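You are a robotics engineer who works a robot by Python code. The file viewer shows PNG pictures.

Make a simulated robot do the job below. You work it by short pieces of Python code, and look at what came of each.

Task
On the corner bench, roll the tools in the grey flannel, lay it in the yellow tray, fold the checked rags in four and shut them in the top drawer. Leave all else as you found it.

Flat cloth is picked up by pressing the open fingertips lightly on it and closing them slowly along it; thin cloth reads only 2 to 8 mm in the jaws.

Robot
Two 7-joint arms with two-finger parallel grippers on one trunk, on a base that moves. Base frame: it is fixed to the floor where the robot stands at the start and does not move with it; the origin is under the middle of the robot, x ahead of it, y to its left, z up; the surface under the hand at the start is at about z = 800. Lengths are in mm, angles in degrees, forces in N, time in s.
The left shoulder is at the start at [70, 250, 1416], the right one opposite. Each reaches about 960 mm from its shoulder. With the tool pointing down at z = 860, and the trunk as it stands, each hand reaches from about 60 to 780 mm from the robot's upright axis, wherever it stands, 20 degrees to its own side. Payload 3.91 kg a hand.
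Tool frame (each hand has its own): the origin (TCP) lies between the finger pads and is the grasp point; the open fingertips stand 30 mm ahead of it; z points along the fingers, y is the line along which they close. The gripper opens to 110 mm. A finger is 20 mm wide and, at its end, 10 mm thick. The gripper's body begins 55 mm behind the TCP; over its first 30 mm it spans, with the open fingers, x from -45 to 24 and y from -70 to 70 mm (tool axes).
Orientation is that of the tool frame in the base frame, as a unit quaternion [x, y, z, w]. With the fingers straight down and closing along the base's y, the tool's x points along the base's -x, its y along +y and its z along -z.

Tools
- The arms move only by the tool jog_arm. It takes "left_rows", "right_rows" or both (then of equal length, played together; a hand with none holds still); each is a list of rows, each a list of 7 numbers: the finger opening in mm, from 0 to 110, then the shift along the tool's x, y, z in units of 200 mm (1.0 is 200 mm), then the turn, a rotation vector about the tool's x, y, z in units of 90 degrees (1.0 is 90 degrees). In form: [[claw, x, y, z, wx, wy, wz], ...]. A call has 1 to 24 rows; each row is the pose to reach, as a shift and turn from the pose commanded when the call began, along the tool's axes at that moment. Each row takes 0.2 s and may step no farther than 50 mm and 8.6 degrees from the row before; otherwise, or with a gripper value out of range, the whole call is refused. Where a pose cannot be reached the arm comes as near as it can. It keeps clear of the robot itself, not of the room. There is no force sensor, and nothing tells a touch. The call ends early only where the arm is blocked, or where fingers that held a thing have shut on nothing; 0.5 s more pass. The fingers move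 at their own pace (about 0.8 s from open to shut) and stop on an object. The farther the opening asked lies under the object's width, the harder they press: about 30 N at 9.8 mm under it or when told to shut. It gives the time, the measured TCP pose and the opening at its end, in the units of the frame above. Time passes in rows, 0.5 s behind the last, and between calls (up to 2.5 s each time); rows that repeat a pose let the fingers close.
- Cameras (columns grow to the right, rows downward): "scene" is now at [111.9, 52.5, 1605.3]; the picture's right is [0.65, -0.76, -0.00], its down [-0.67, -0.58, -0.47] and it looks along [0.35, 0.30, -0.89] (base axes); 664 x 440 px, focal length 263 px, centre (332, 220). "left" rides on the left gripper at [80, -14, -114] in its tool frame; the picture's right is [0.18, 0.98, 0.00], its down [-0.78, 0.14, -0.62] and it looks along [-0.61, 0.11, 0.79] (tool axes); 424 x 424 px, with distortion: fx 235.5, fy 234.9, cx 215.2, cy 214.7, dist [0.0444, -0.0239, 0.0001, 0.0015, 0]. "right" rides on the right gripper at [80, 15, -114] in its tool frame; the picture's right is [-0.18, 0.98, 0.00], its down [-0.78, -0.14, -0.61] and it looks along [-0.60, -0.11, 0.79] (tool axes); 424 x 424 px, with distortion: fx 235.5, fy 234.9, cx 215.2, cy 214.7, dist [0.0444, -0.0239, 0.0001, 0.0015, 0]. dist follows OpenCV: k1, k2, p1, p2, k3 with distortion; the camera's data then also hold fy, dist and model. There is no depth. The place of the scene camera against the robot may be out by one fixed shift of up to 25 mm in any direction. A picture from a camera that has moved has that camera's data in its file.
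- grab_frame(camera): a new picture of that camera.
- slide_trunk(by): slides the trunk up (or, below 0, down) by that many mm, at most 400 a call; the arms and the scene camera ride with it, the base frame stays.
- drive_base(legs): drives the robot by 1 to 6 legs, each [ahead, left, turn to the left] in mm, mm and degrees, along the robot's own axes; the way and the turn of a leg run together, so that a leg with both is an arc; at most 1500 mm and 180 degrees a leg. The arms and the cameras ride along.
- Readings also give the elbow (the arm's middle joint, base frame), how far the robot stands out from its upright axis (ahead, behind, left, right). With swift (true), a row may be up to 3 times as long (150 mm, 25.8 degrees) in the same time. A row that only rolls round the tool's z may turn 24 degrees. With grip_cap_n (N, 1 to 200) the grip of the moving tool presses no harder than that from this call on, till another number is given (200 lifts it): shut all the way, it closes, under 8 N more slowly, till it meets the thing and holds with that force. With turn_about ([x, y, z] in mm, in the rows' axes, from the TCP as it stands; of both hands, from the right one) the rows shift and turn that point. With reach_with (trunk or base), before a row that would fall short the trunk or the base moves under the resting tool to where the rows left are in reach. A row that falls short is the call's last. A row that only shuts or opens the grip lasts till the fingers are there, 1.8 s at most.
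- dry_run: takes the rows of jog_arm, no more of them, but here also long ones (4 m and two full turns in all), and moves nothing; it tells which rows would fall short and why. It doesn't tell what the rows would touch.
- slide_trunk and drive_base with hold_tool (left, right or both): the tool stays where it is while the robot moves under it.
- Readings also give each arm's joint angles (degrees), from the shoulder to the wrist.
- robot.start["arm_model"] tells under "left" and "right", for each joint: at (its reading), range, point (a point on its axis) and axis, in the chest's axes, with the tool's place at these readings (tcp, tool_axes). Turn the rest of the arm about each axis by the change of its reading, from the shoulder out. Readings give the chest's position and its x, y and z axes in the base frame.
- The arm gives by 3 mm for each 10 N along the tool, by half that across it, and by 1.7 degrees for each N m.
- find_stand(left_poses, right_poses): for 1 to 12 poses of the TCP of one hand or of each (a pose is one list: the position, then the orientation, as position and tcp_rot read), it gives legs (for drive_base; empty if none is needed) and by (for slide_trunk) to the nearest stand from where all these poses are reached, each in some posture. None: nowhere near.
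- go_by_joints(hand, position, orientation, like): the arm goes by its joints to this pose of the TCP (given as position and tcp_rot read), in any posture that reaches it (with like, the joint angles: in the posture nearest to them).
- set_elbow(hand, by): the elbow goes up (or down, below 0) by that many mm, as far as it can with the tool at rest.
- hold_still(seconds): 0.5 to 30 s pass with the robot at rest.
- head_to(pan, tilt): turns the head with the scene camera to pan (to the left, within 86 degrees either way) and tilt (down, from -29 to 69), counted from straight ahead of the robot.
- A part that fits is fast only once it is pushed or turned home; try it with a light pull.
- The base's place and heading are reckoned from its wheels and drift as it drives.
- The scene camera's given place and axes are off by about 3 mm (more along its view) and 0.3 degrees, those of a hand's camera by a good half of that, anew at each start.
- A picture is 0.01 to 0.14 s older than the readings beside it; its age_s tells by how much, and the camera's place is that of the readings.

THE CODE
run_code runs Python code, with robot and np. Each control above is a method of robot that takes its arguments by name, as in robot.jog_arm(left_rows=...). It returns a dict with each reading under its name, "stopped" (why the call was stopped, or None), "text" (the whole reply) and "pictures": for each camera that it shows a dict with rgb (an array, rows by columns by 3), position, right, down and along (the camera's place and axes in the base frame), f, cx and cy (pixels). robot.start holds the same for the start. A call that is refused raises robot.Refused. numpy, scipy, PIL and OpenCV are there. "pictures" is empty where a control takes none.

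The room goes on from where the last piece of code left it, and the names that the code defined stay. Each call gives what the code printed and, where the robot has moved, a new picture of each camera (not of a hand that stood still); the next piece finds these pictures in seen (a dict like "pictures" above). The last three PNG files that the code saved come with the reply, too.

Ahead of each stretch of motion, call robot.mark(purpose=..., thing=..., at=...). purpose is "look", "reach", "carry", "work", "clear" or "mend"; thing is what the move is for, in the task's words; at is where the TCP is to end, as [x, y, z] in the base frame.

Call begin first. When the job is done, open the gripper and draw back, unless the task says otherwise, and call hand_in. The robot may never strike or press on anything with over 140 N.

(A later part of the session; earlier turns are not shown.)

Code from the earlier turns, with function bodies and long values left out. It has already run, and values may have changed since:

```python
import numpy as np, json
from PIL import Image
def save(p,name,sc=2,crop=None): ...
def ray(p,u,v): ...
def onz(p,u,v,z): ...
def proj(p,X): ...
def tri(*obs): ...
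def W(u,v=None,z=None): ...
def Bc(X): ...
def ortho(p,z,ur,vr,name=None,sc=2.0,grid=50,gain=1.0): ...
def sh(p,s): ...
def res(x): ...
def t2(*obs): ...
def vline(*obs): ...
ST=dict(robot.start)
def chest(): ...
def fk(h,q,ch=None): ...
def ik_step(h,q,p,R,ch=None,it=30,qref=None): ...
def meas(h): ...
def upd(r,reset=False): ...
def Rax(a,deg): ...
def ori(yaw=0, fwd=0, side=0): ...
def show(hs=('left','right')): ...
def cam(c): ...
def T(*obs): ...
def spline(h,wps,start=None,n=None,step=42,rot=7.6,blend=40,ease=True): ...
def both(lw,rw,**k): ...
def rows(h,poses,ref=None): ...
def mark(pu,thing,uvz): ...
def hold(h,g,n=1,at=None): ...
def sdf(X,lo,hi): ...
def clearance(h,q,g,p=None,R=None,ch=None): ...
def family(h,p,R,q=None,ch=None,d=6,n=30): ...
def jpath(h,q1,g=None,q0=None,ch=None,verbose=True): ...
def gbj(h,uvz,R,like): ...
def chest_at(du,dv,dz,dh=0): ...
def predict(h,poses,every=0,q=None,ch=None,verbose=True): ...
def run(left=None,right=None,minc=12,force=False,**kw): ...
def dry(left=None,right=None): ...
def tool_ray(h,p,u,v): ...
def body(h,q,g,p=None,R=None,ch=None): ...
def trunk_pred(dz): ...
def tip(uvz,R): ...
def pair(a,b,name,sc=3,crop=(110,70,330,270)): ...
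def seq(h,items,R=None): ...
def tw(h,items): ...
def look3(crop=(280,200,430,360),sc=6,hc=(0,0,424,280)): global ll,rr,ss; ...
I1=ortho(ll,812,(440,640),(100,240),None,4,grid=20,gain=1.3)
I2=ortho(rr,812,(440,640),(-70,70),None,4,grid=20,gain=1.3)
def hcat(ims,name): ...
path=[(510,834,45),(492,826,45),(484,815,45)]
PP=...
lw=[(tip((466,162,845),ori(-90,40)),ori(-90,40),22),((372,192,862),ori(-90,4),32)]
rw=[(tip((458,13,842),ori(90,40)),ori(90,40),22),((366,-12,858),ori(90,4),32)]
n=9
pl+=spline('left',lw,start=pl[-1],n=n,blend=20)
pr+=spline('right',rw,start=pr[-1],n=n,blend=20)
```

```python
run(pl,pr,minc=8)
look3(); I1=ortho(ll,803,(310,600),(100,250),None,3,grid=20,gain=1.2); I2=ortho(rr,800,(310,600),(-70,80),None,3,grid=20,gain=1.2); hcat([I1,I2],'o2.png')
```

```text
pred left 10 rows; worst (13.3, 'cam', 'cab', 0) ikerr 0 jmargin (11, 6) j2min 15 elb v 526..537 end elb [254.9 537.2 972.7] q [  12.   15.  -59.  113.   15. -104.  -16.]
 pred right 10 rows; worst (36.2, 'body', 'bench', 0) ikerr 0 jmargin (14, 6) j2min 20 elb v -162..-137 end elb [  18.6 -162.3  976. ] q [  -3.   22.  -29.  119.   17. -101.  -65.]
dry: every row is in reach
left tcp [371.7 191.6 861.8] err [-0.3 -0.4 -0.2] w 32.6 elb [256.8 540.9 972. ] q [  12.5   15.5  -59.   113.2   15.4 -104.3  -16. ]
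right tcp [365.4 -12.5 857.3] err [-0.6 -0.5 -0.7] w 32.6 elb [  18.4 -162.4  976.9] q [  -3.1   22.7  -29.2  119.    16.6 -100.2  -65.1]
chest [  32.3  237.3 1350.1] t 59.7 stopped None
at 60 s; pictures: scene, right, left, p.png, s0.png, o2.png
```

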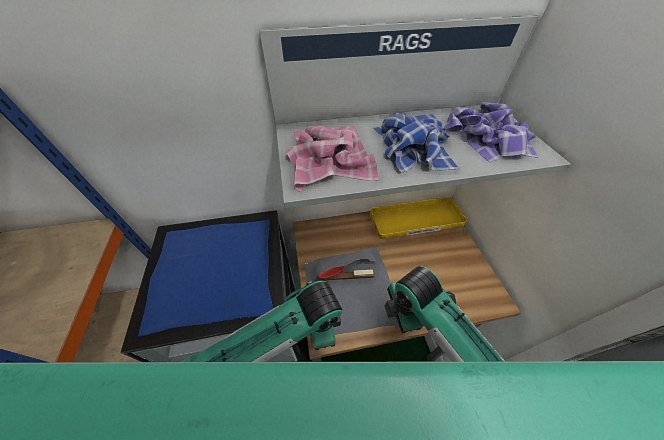

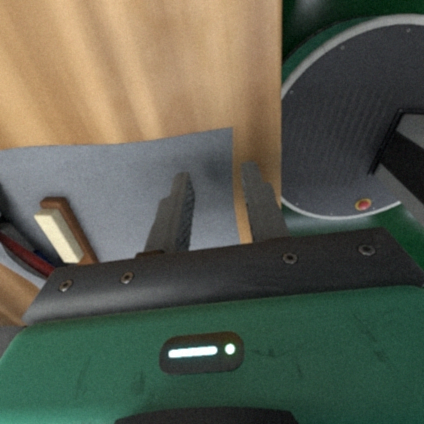

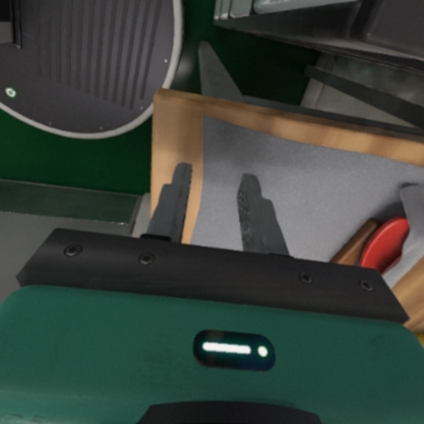

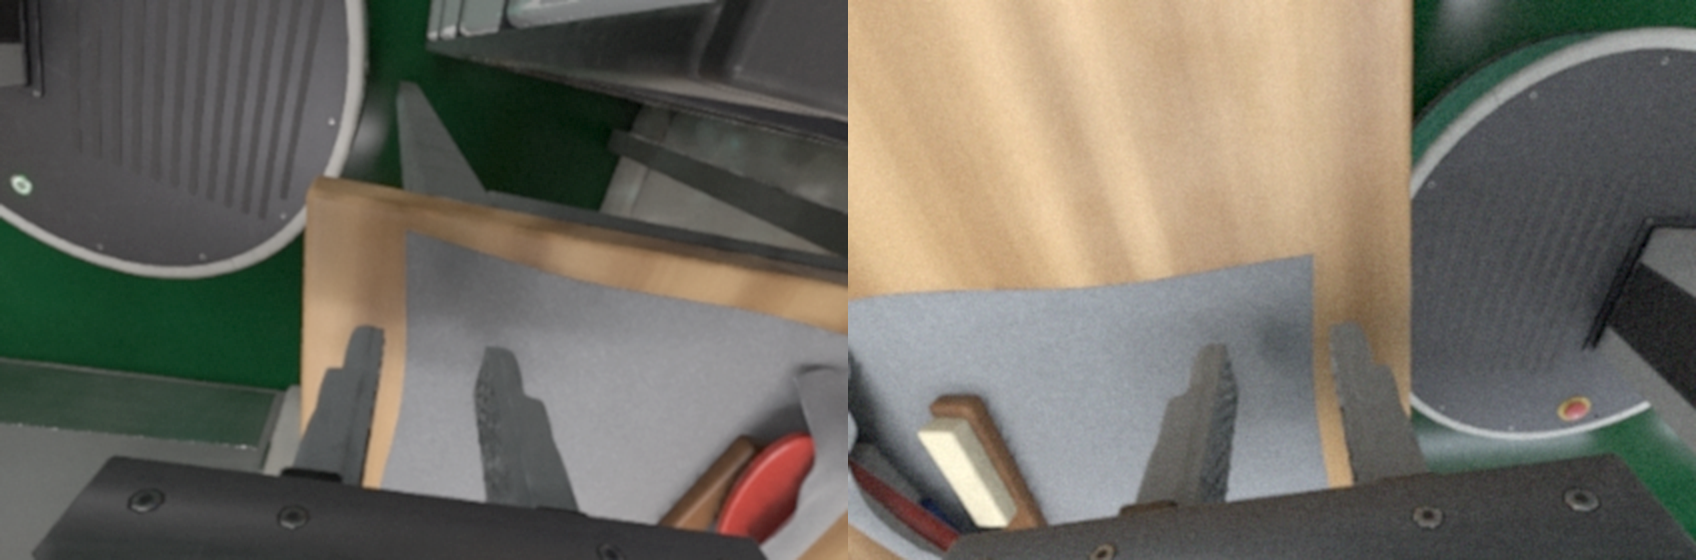

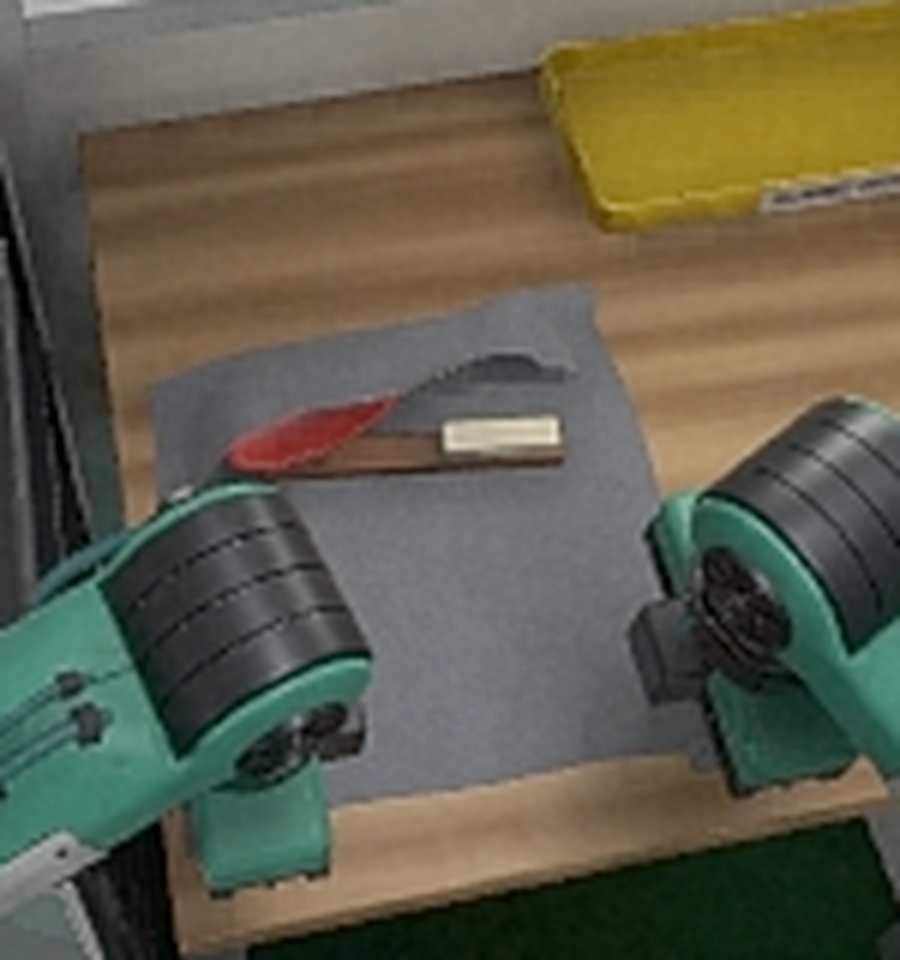

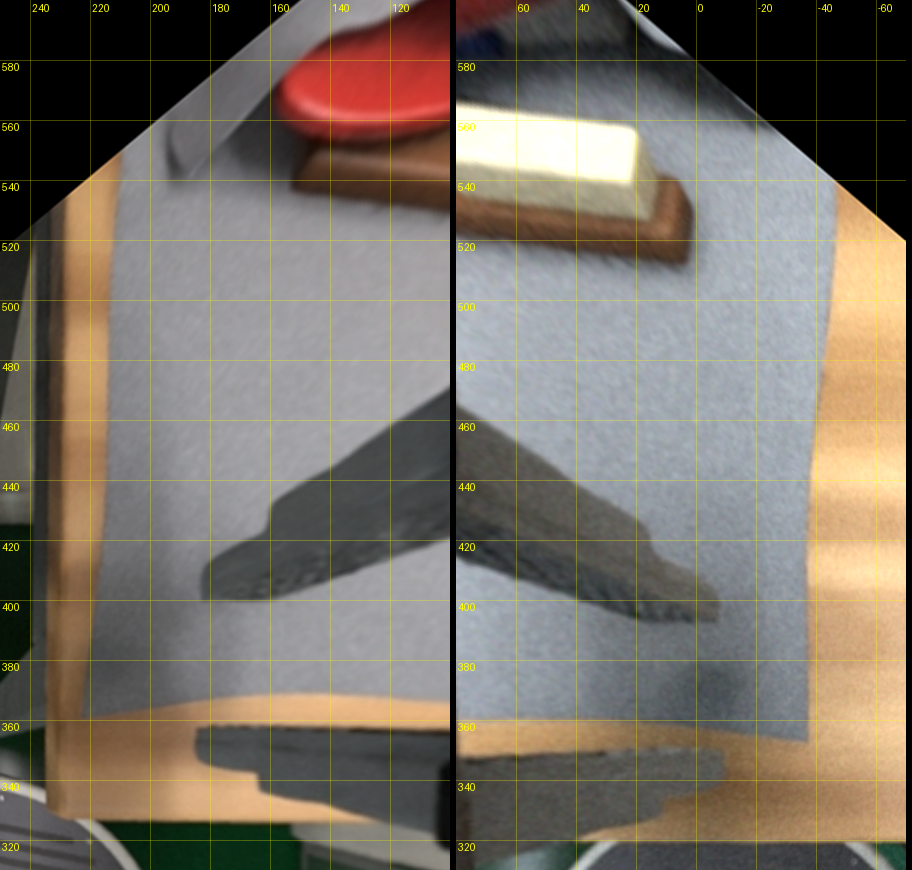

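```python
ortho(ss,810,(440,680),(-80,250),'o1.png',3.5,grid=20,gain=1.3)
def crop(p,box,sc,gam=0.75):
    I=Image.fromarray(np.asarray(p['rgb']).astype(np.uint8)).crop(box); I=I.resize((int(I.width*sc),int(I.height*sc)),Image.LANCZOS)
    return Image.fromarray((255*(np.asarray(I)/255.)**gam).astype(np.uint8))
hcat([crop(ll,(304,150,424,340),5),crop(rr,(0,140,120,330),5)],'p.png')
```

```text
at 60 s; pictures: o1.png, p.png
```

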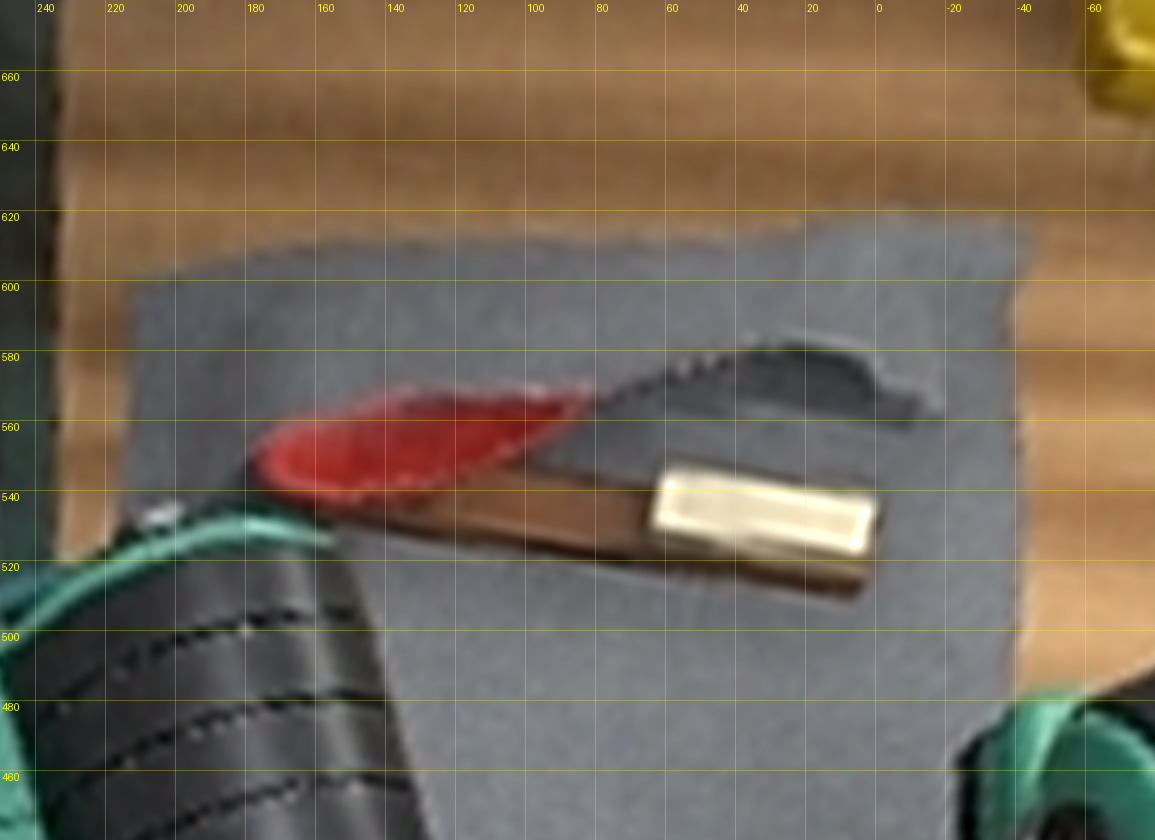

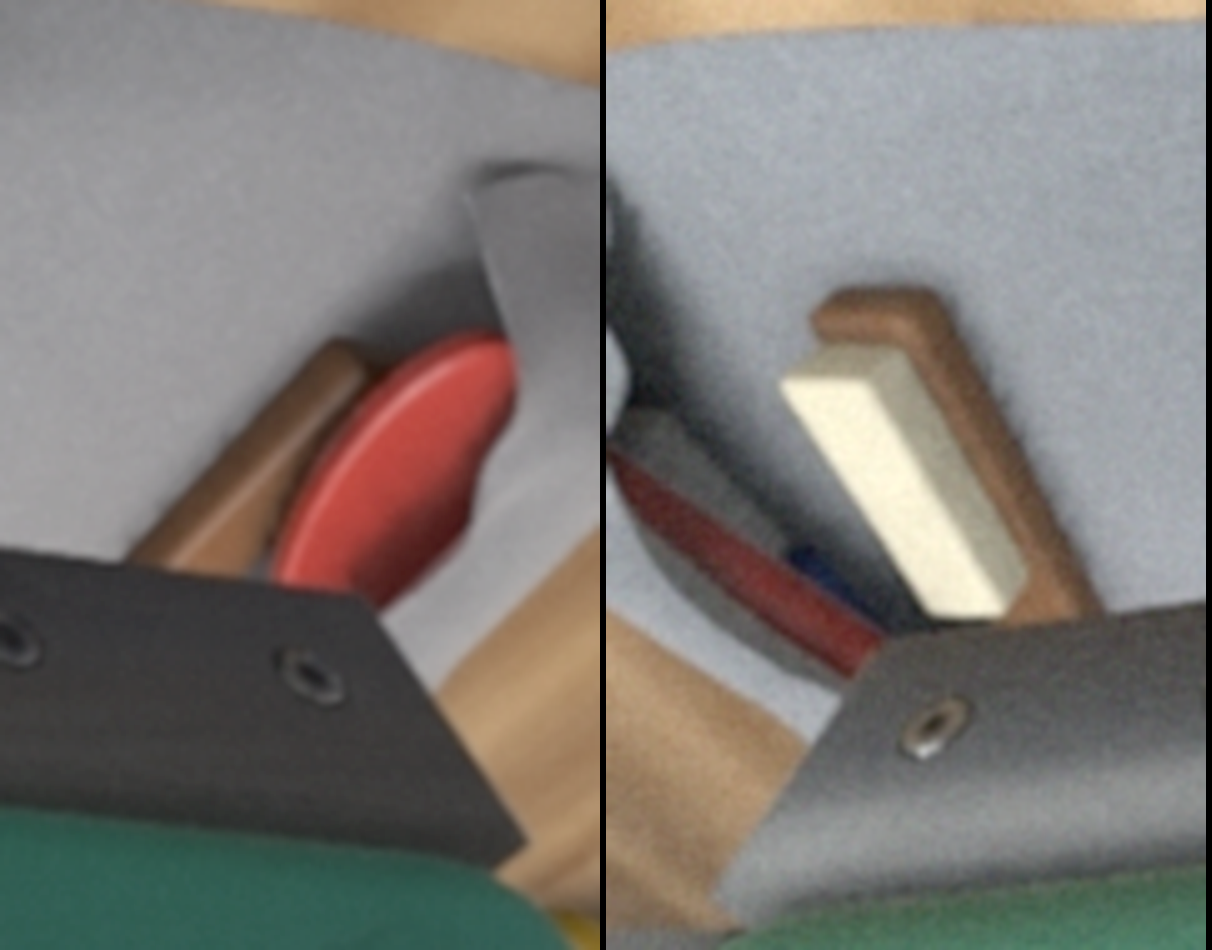

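```python
print('blue front',Bc(onz(rr,11.8,222,800)),Bc(onz(rr,39.8,249.6,800)),'brown',Bc(onz(rr,(945-606)/5,140+295/5,800)),Bc(onz(rr,(1103-606)/5,140+610/5,800)))
Rg=ori(82)
mark('mend','brown brush back into the bundle',(526,42,836))
p=spline('right',[((500,35,872),Rg,36),((526,42,860),),((526,42,836),)],step=36,blend=14)
p+=hold('right',0,1,p[-1])
run(right=p)
assert 15<ST['right_gripper_width']<23
p=spline('right',[((528,42,839),),((557,44,839),ori(90)),((557,44,836),)],step=12,blend=4)
p+=hold('right',26,1,p[-1])
run(right=p)
look3()
```

```text
blue front [586.3  24.5 800. ] [583.1  65.7 800. ] brown [510.6   5.5 800. ] [524.1  92.8 800. ]
 pred right 8 rows; worst (65.1, 'wrist', 'shelf', 4) ikerr 0 jmargin (8, 6) j2min 6 elb v -154..-83 end elb [177.3 -82.8 975.4] q [  18.    6.  -31.   89.   15. -101.  -62.]
dry: every row is in reach
right tcp [525.3  42.3 835.9] err [-0.7  0.3 -0.1] w 19.2 elb [177.5 -82.5 977. ] q [  17.7    6.7  -31.7   89.2   15.  -100.7  -61.4]
chest [  33.1  237.9 1351. ] t 62.8 stopped None
 pred right 5 rows; worst (91.0, 'body', 'bench', 3) ikerr 0 jmargin (14, 6) j2min 6 elb v -86..-84 end elb [208.4 -85.9 988.9] q [ 23.   6. -34.  83.  17. -99. -69.]
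dry: every row is in reach
right tcp [556.6  44.5 835.4] err [-0.4  0.5 -0.6] w 26.2 elb [209.8 -84.8 990.1] q [ 22.7   6.2 -33.8  83.   17.3 -98.8 -68.5]
chest [  33.2  237.8 1351. ] t 64.2 stopped None
at 64 s; pictures: scene, right, p.png, s0.png
```

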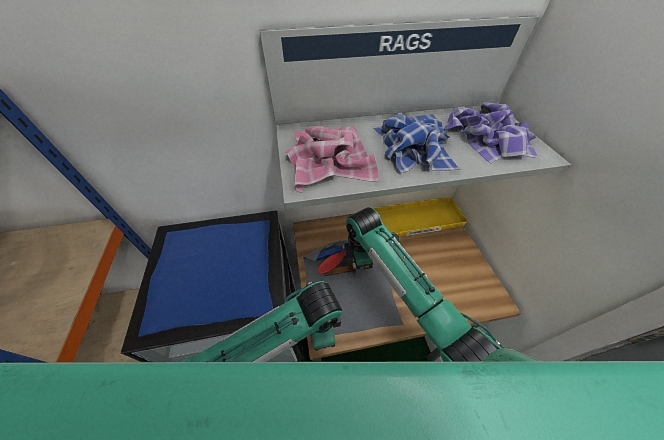

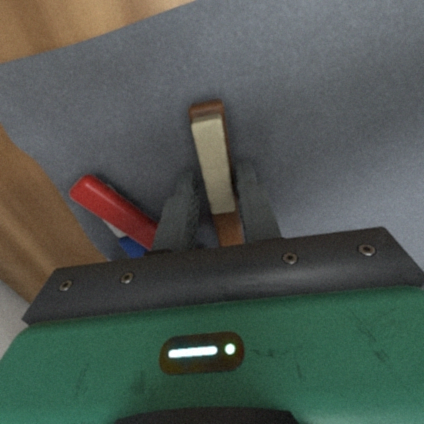

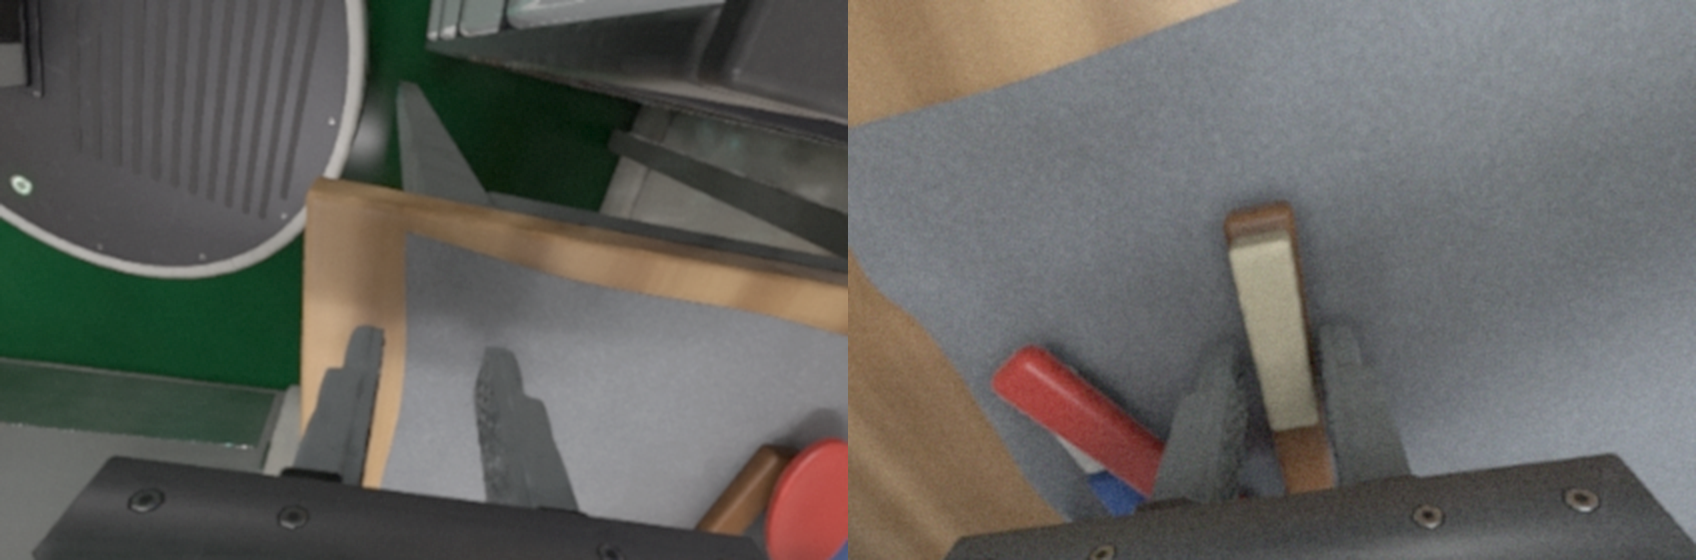

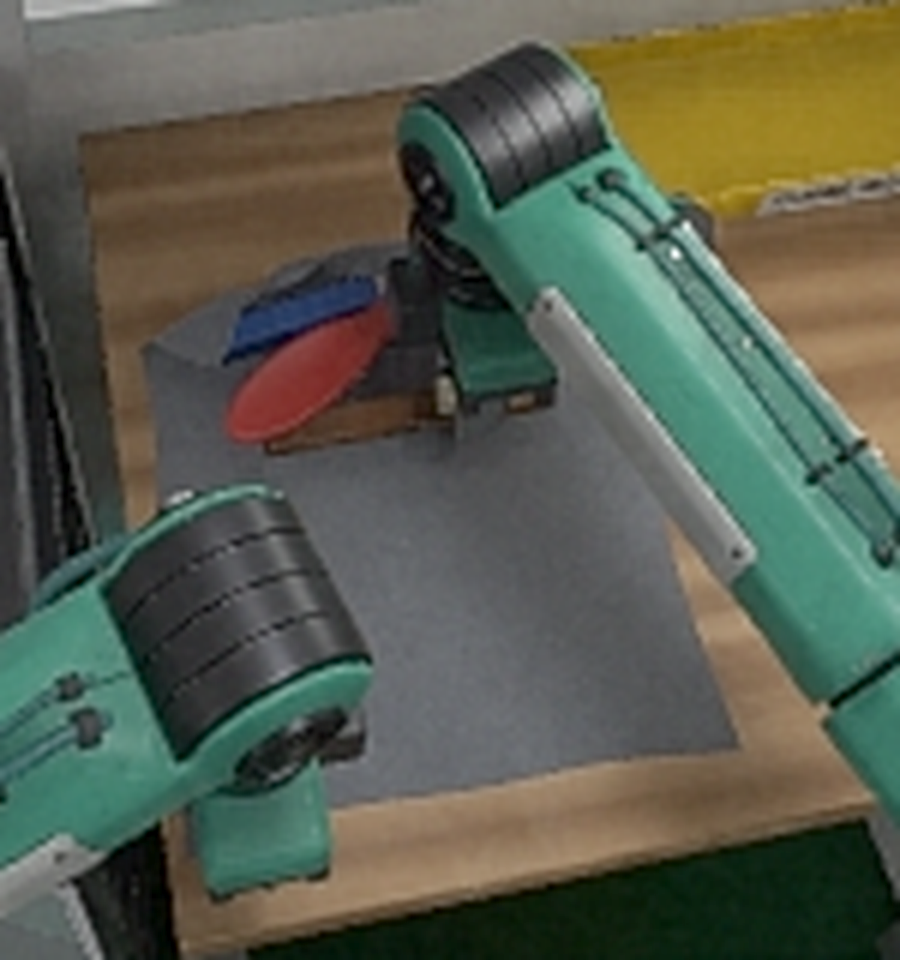

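```python
ortho(ss,808,(480,720),(-80,250),'o1.png',3.5,grid=20,gain=1.3)
ortho(rr,808,(480,720),(-80,120),'o2.png',3.5,grid=20,gain=1.2)
hcat([crop(ll,(304,150,424,340),5),crop(rr,(40,120,200,310),5)],'p.png')
```

```text
at 64 s; pictures: o1.png, o2.png, p.png
```

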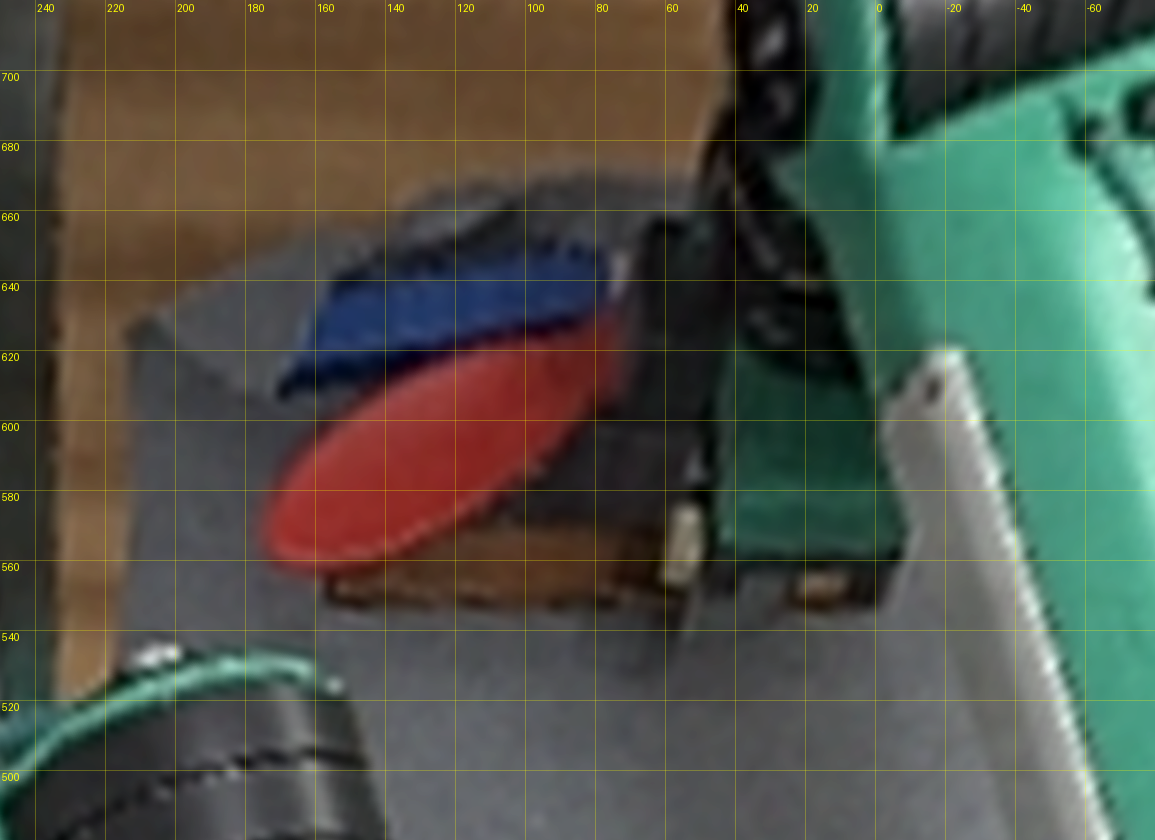

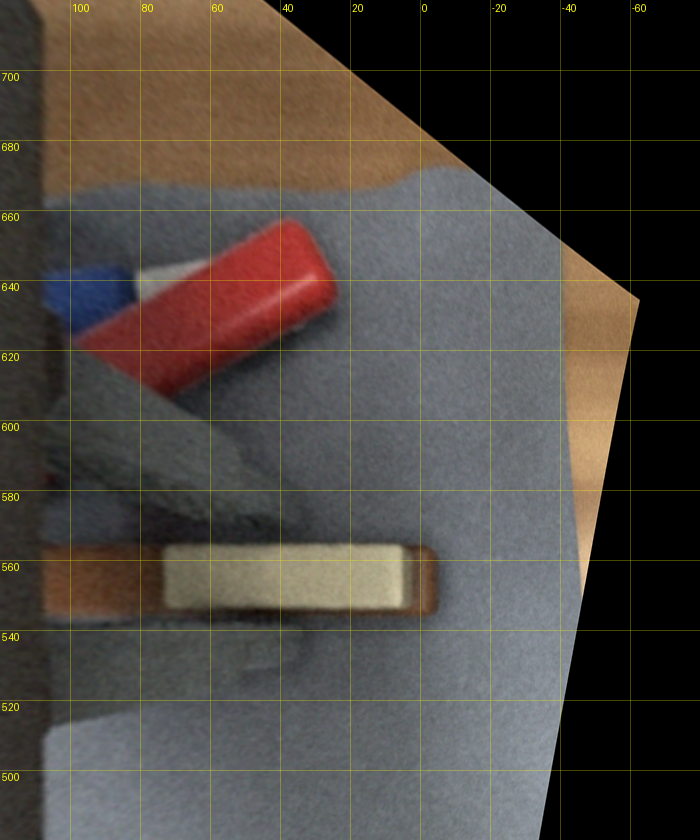

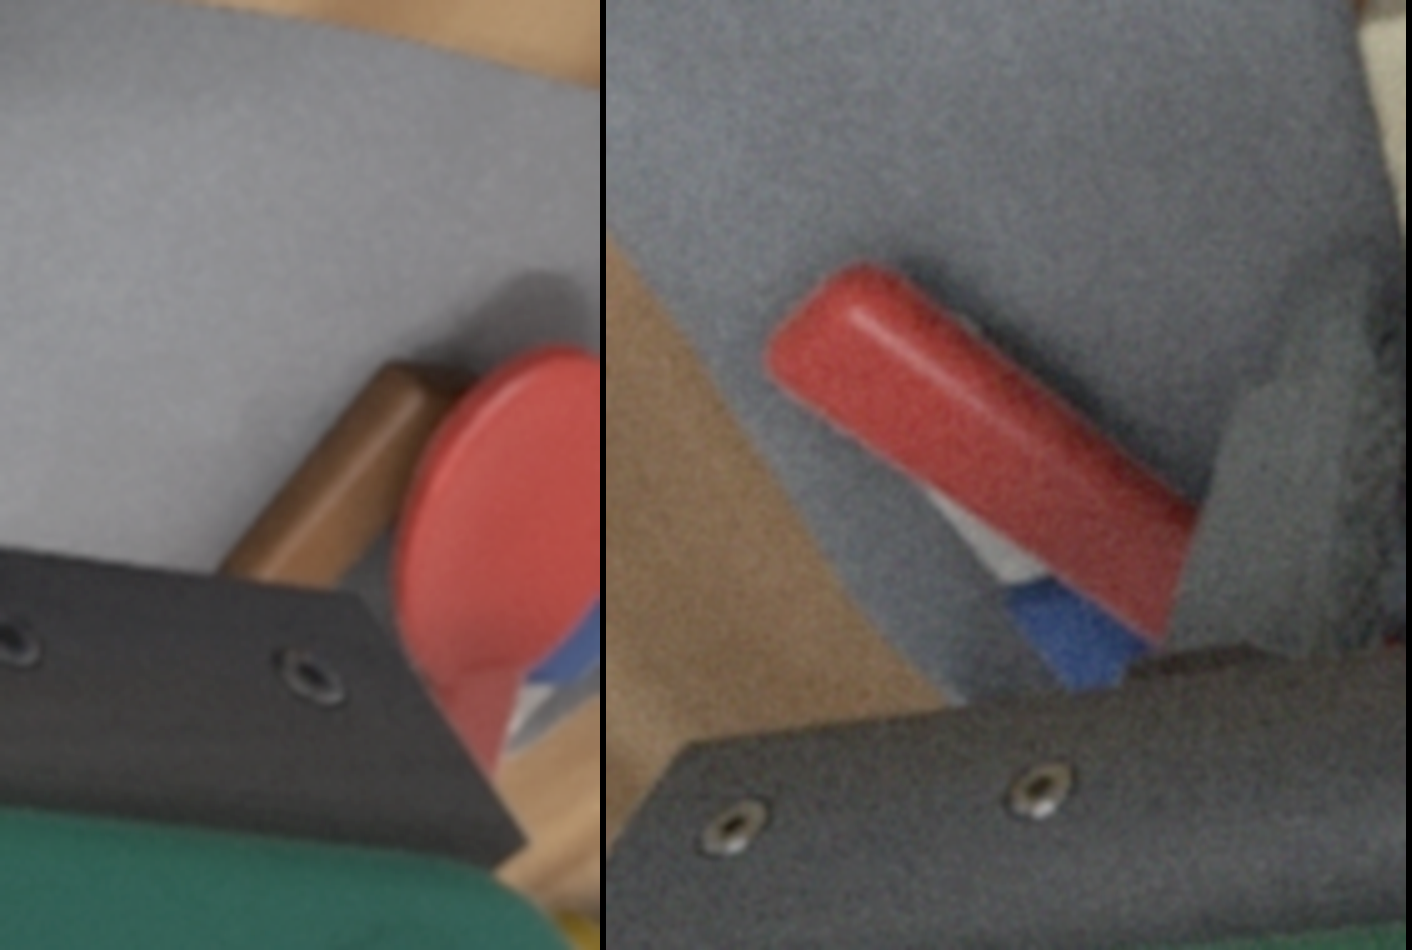

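```python
Rg=ori(114)
mark('mend','red tool off the blue brush',(616,62,868))
p=spline('right',[((560,44,870),None,32),((616,62,870),Rg,36)],step=30,blend=14)
run(right=p)
rr=cam('right'); ss=cam('scene')
hcat([ortho(rr,820,(540,690),(-10,160),None,4,grid=20,gain=1.2),ortho(rr,810,(540,690),(-10,160),None,4,grid=20,gain=1.2)],'o2.png'); save(rr,'r.png',2)
```

```text
pred right 6 rows; worst (63.6, 'wrist', 'shelf', 2) ikerr 0 jmargin (12, 6) j2min 5 elb v -90..-87 end elb [ 275.   -87.  1026.5] q [ 34.   5. -39.  74.  24. -98. -89.]
dry: every row is in reach
right tcp [615.2  63.3 869.9] err [-0.8  1.3 -0.1] w 35.2 elb [ 274.2  -82.9 1025. ] q [ 33.3   4.3 -38.9  74.3  23.2 -98.5 -89.3]
chest [  33.6  238.  1350.5] t 66.3 stopped None
at 66 s; pictures: scene, right, o2.png, r.png
```

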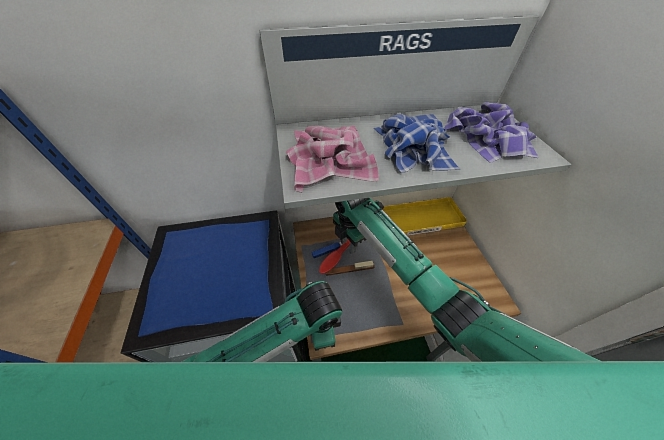

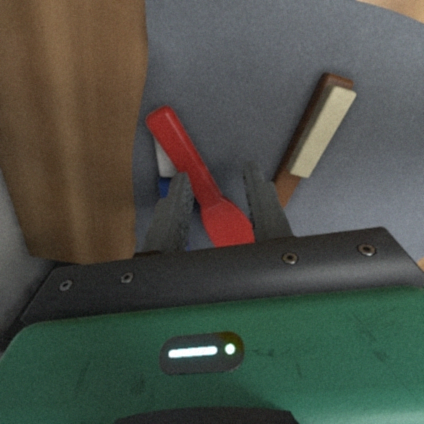

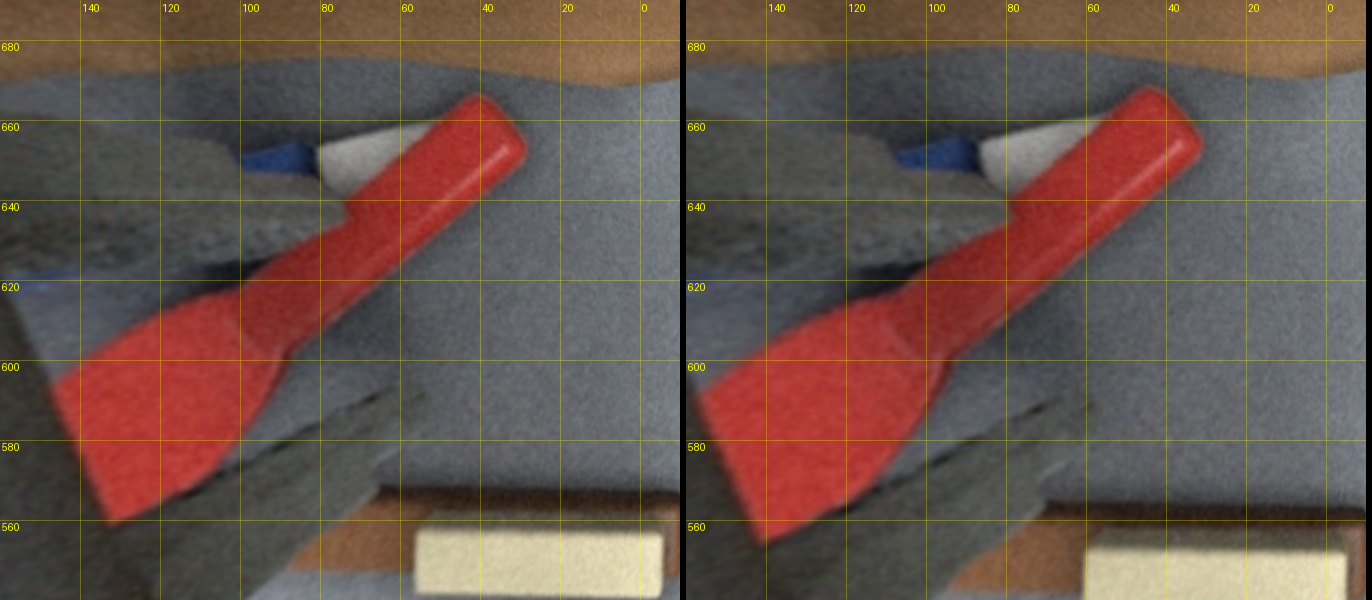

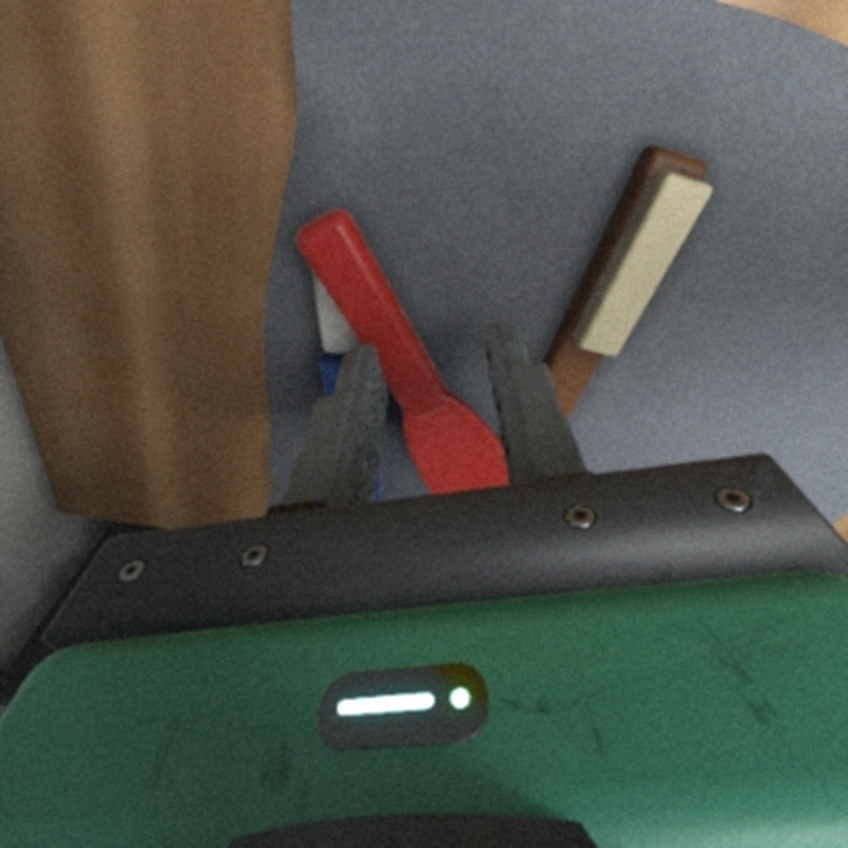

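```python
r_prev=rr
upd(robot.hold_still(seconds=1.0))
rr=cam('right'); ss=cam('scene')
hcat([ortho(r_prev,820,(540,690),(-10,160),None,4,grid=20,gain=1.2),ortho(rr,820,(540,690),(-10,160),None,4,grid=20,gain=1.2)],'o2.png')
ortho(ss,808,(480,720),(-80,250),'o1.png',3.5,grid=20,gain=1.3); print(ST['clock'])
```

```text
70.0
at 70 s; pictures: scene, o2.png, o1.png
```

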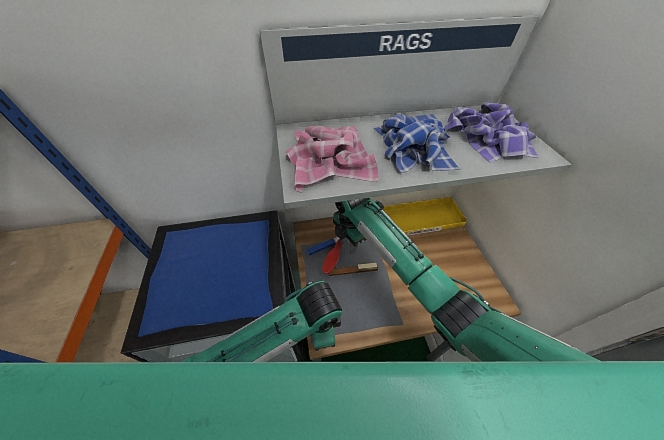

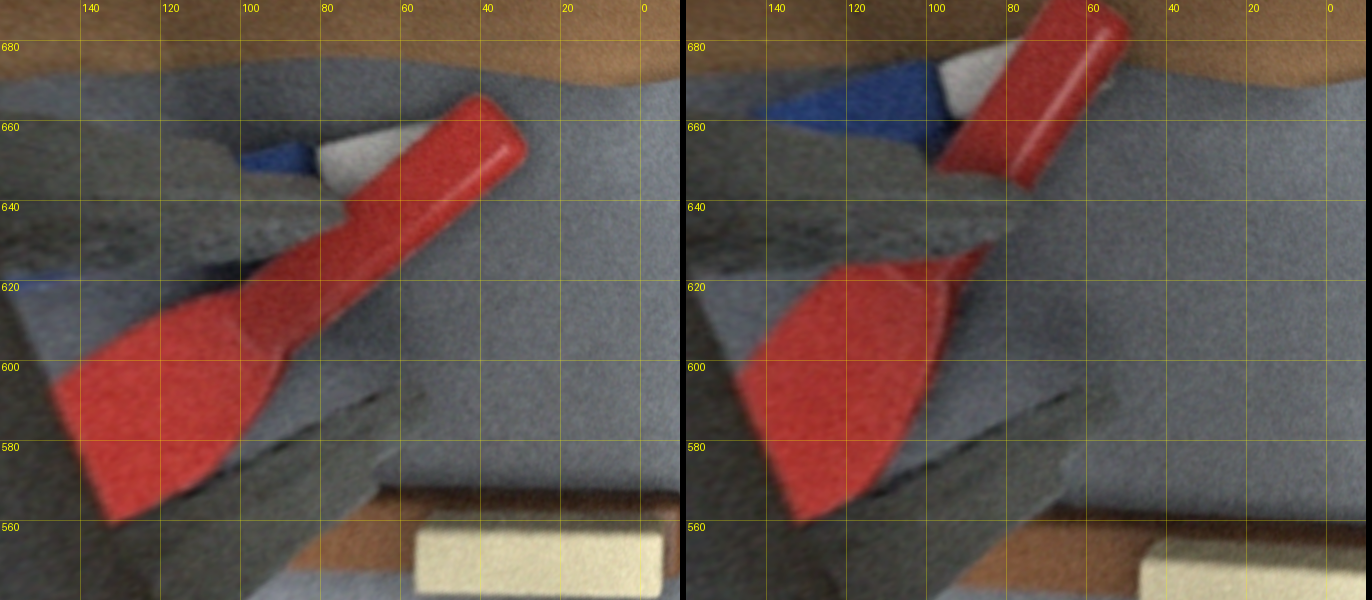

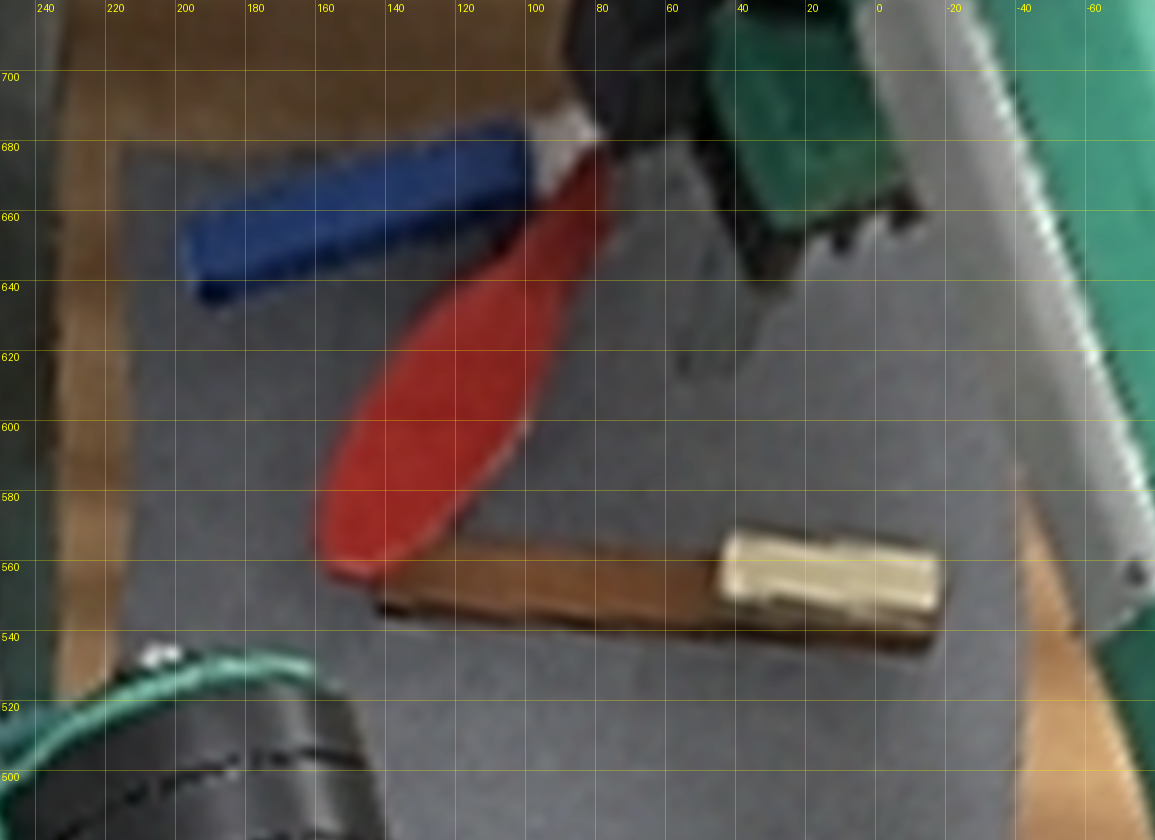

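```python
def redmask(I):
    a=np.asarray(I).astype(float); return (a[...,0]>1.9*a[...,1])&(a[...,0]>1.9*a[...,2])&(a[...,0]>60)
def redpose(p,z=812):
    I=ortho(p,z,(480,740),(-60,240),None,1,grid=0); m=redmask(I); y,x=np.nonzero(m); X=np.stack([740-y,240-x],1).astype(float)
    c=X.mean(0); w,v=np.linalg.eigh(np.cov((X-c).T)); return c,np.degrees(np.arctan2(v[1,1],v[0,1]))%180,len(X)
prev=None
for k in range(5):
    ss=cam('scene'); c=redpose(ss); print(c)
    if prev is not None and np.linalg.norm(c[0]-prev[0])<1.0 and abs(c[1]-prev[1])<1: break
    prev=c; upd(robot.hold_still(seconds=1.0))
rr=cam('right'); print(ST['clock'])
ortho(ss,808,(480,740),(-80,250),'o1.png',3.5,grid=20,gain=1.3); ortho(rr,810,(520,740),(-60,200),'o2.png',3.5,grid=20,gain=1.2)
```

```text
(array([607.3, 121.3]), np.float64(150.71198432197045), 4064)
(array([611. , 120.6]), np.float64(153.38600669191166), 4157)
(array([615.6, 120.2]), np.float64(156.12595066114477), 4211)
(array([603.6, 126.9]), np.float64(128.7896055105903), 4429)
(array([599.5, 123.8]), np.float64(118.28410249866656), 4416)
78.3
at 78 s; pictures: scene, o1.png, o2.png
```

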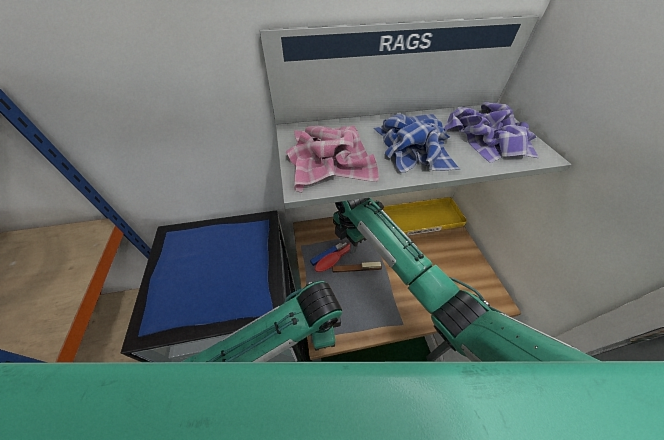

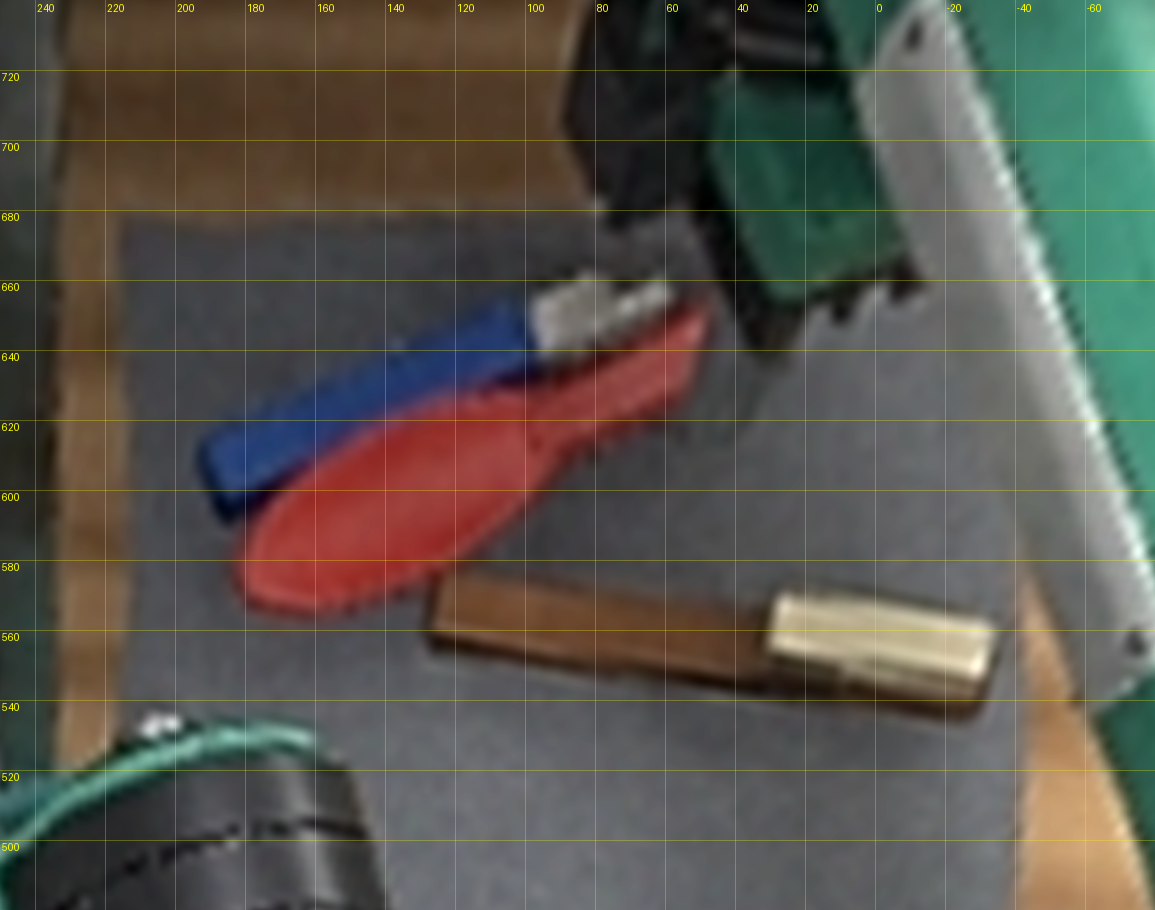

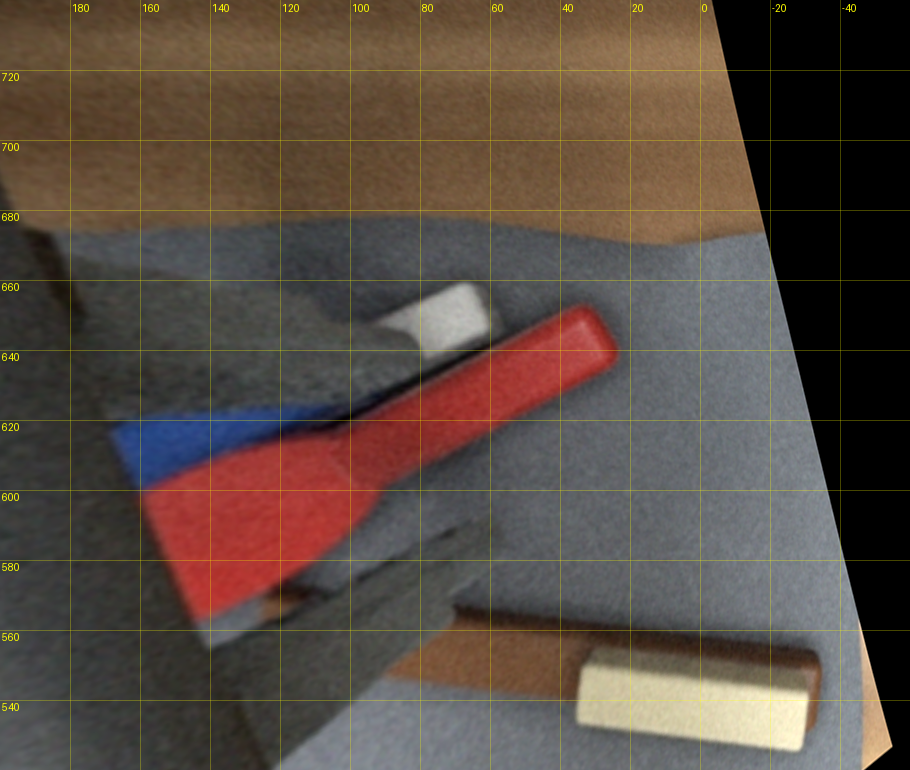

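```python
ims=[]
for k in range(3):
    ss=cam('scene'); rr=cam('right'); print(ST['clock'],redpose(ss)); ims.append(ortho(rr,810,(520,700),(-60,200),None,2,grid=20,gain=1.2))
    if k<2: upd(robot.hold_still(seconds=0.5))
hcat(ims,'o2.png'); ortho(ss,808,(480,740),(-80,250),'o1.png',3.5,grid=20,gain=1.3)
```

```text
78.3 (array([599.5, 123.8]), np.float64(118.33074933075805), 4410)
78.8 (array([599.5, 123.8]), np.float64(118.32492878980612), 4409)
79.3 (array([599.5, 123.9]), np.float64(118.27834302909267), 4408)
at 79 s; pictures: scene, o2.png, o1.png
```

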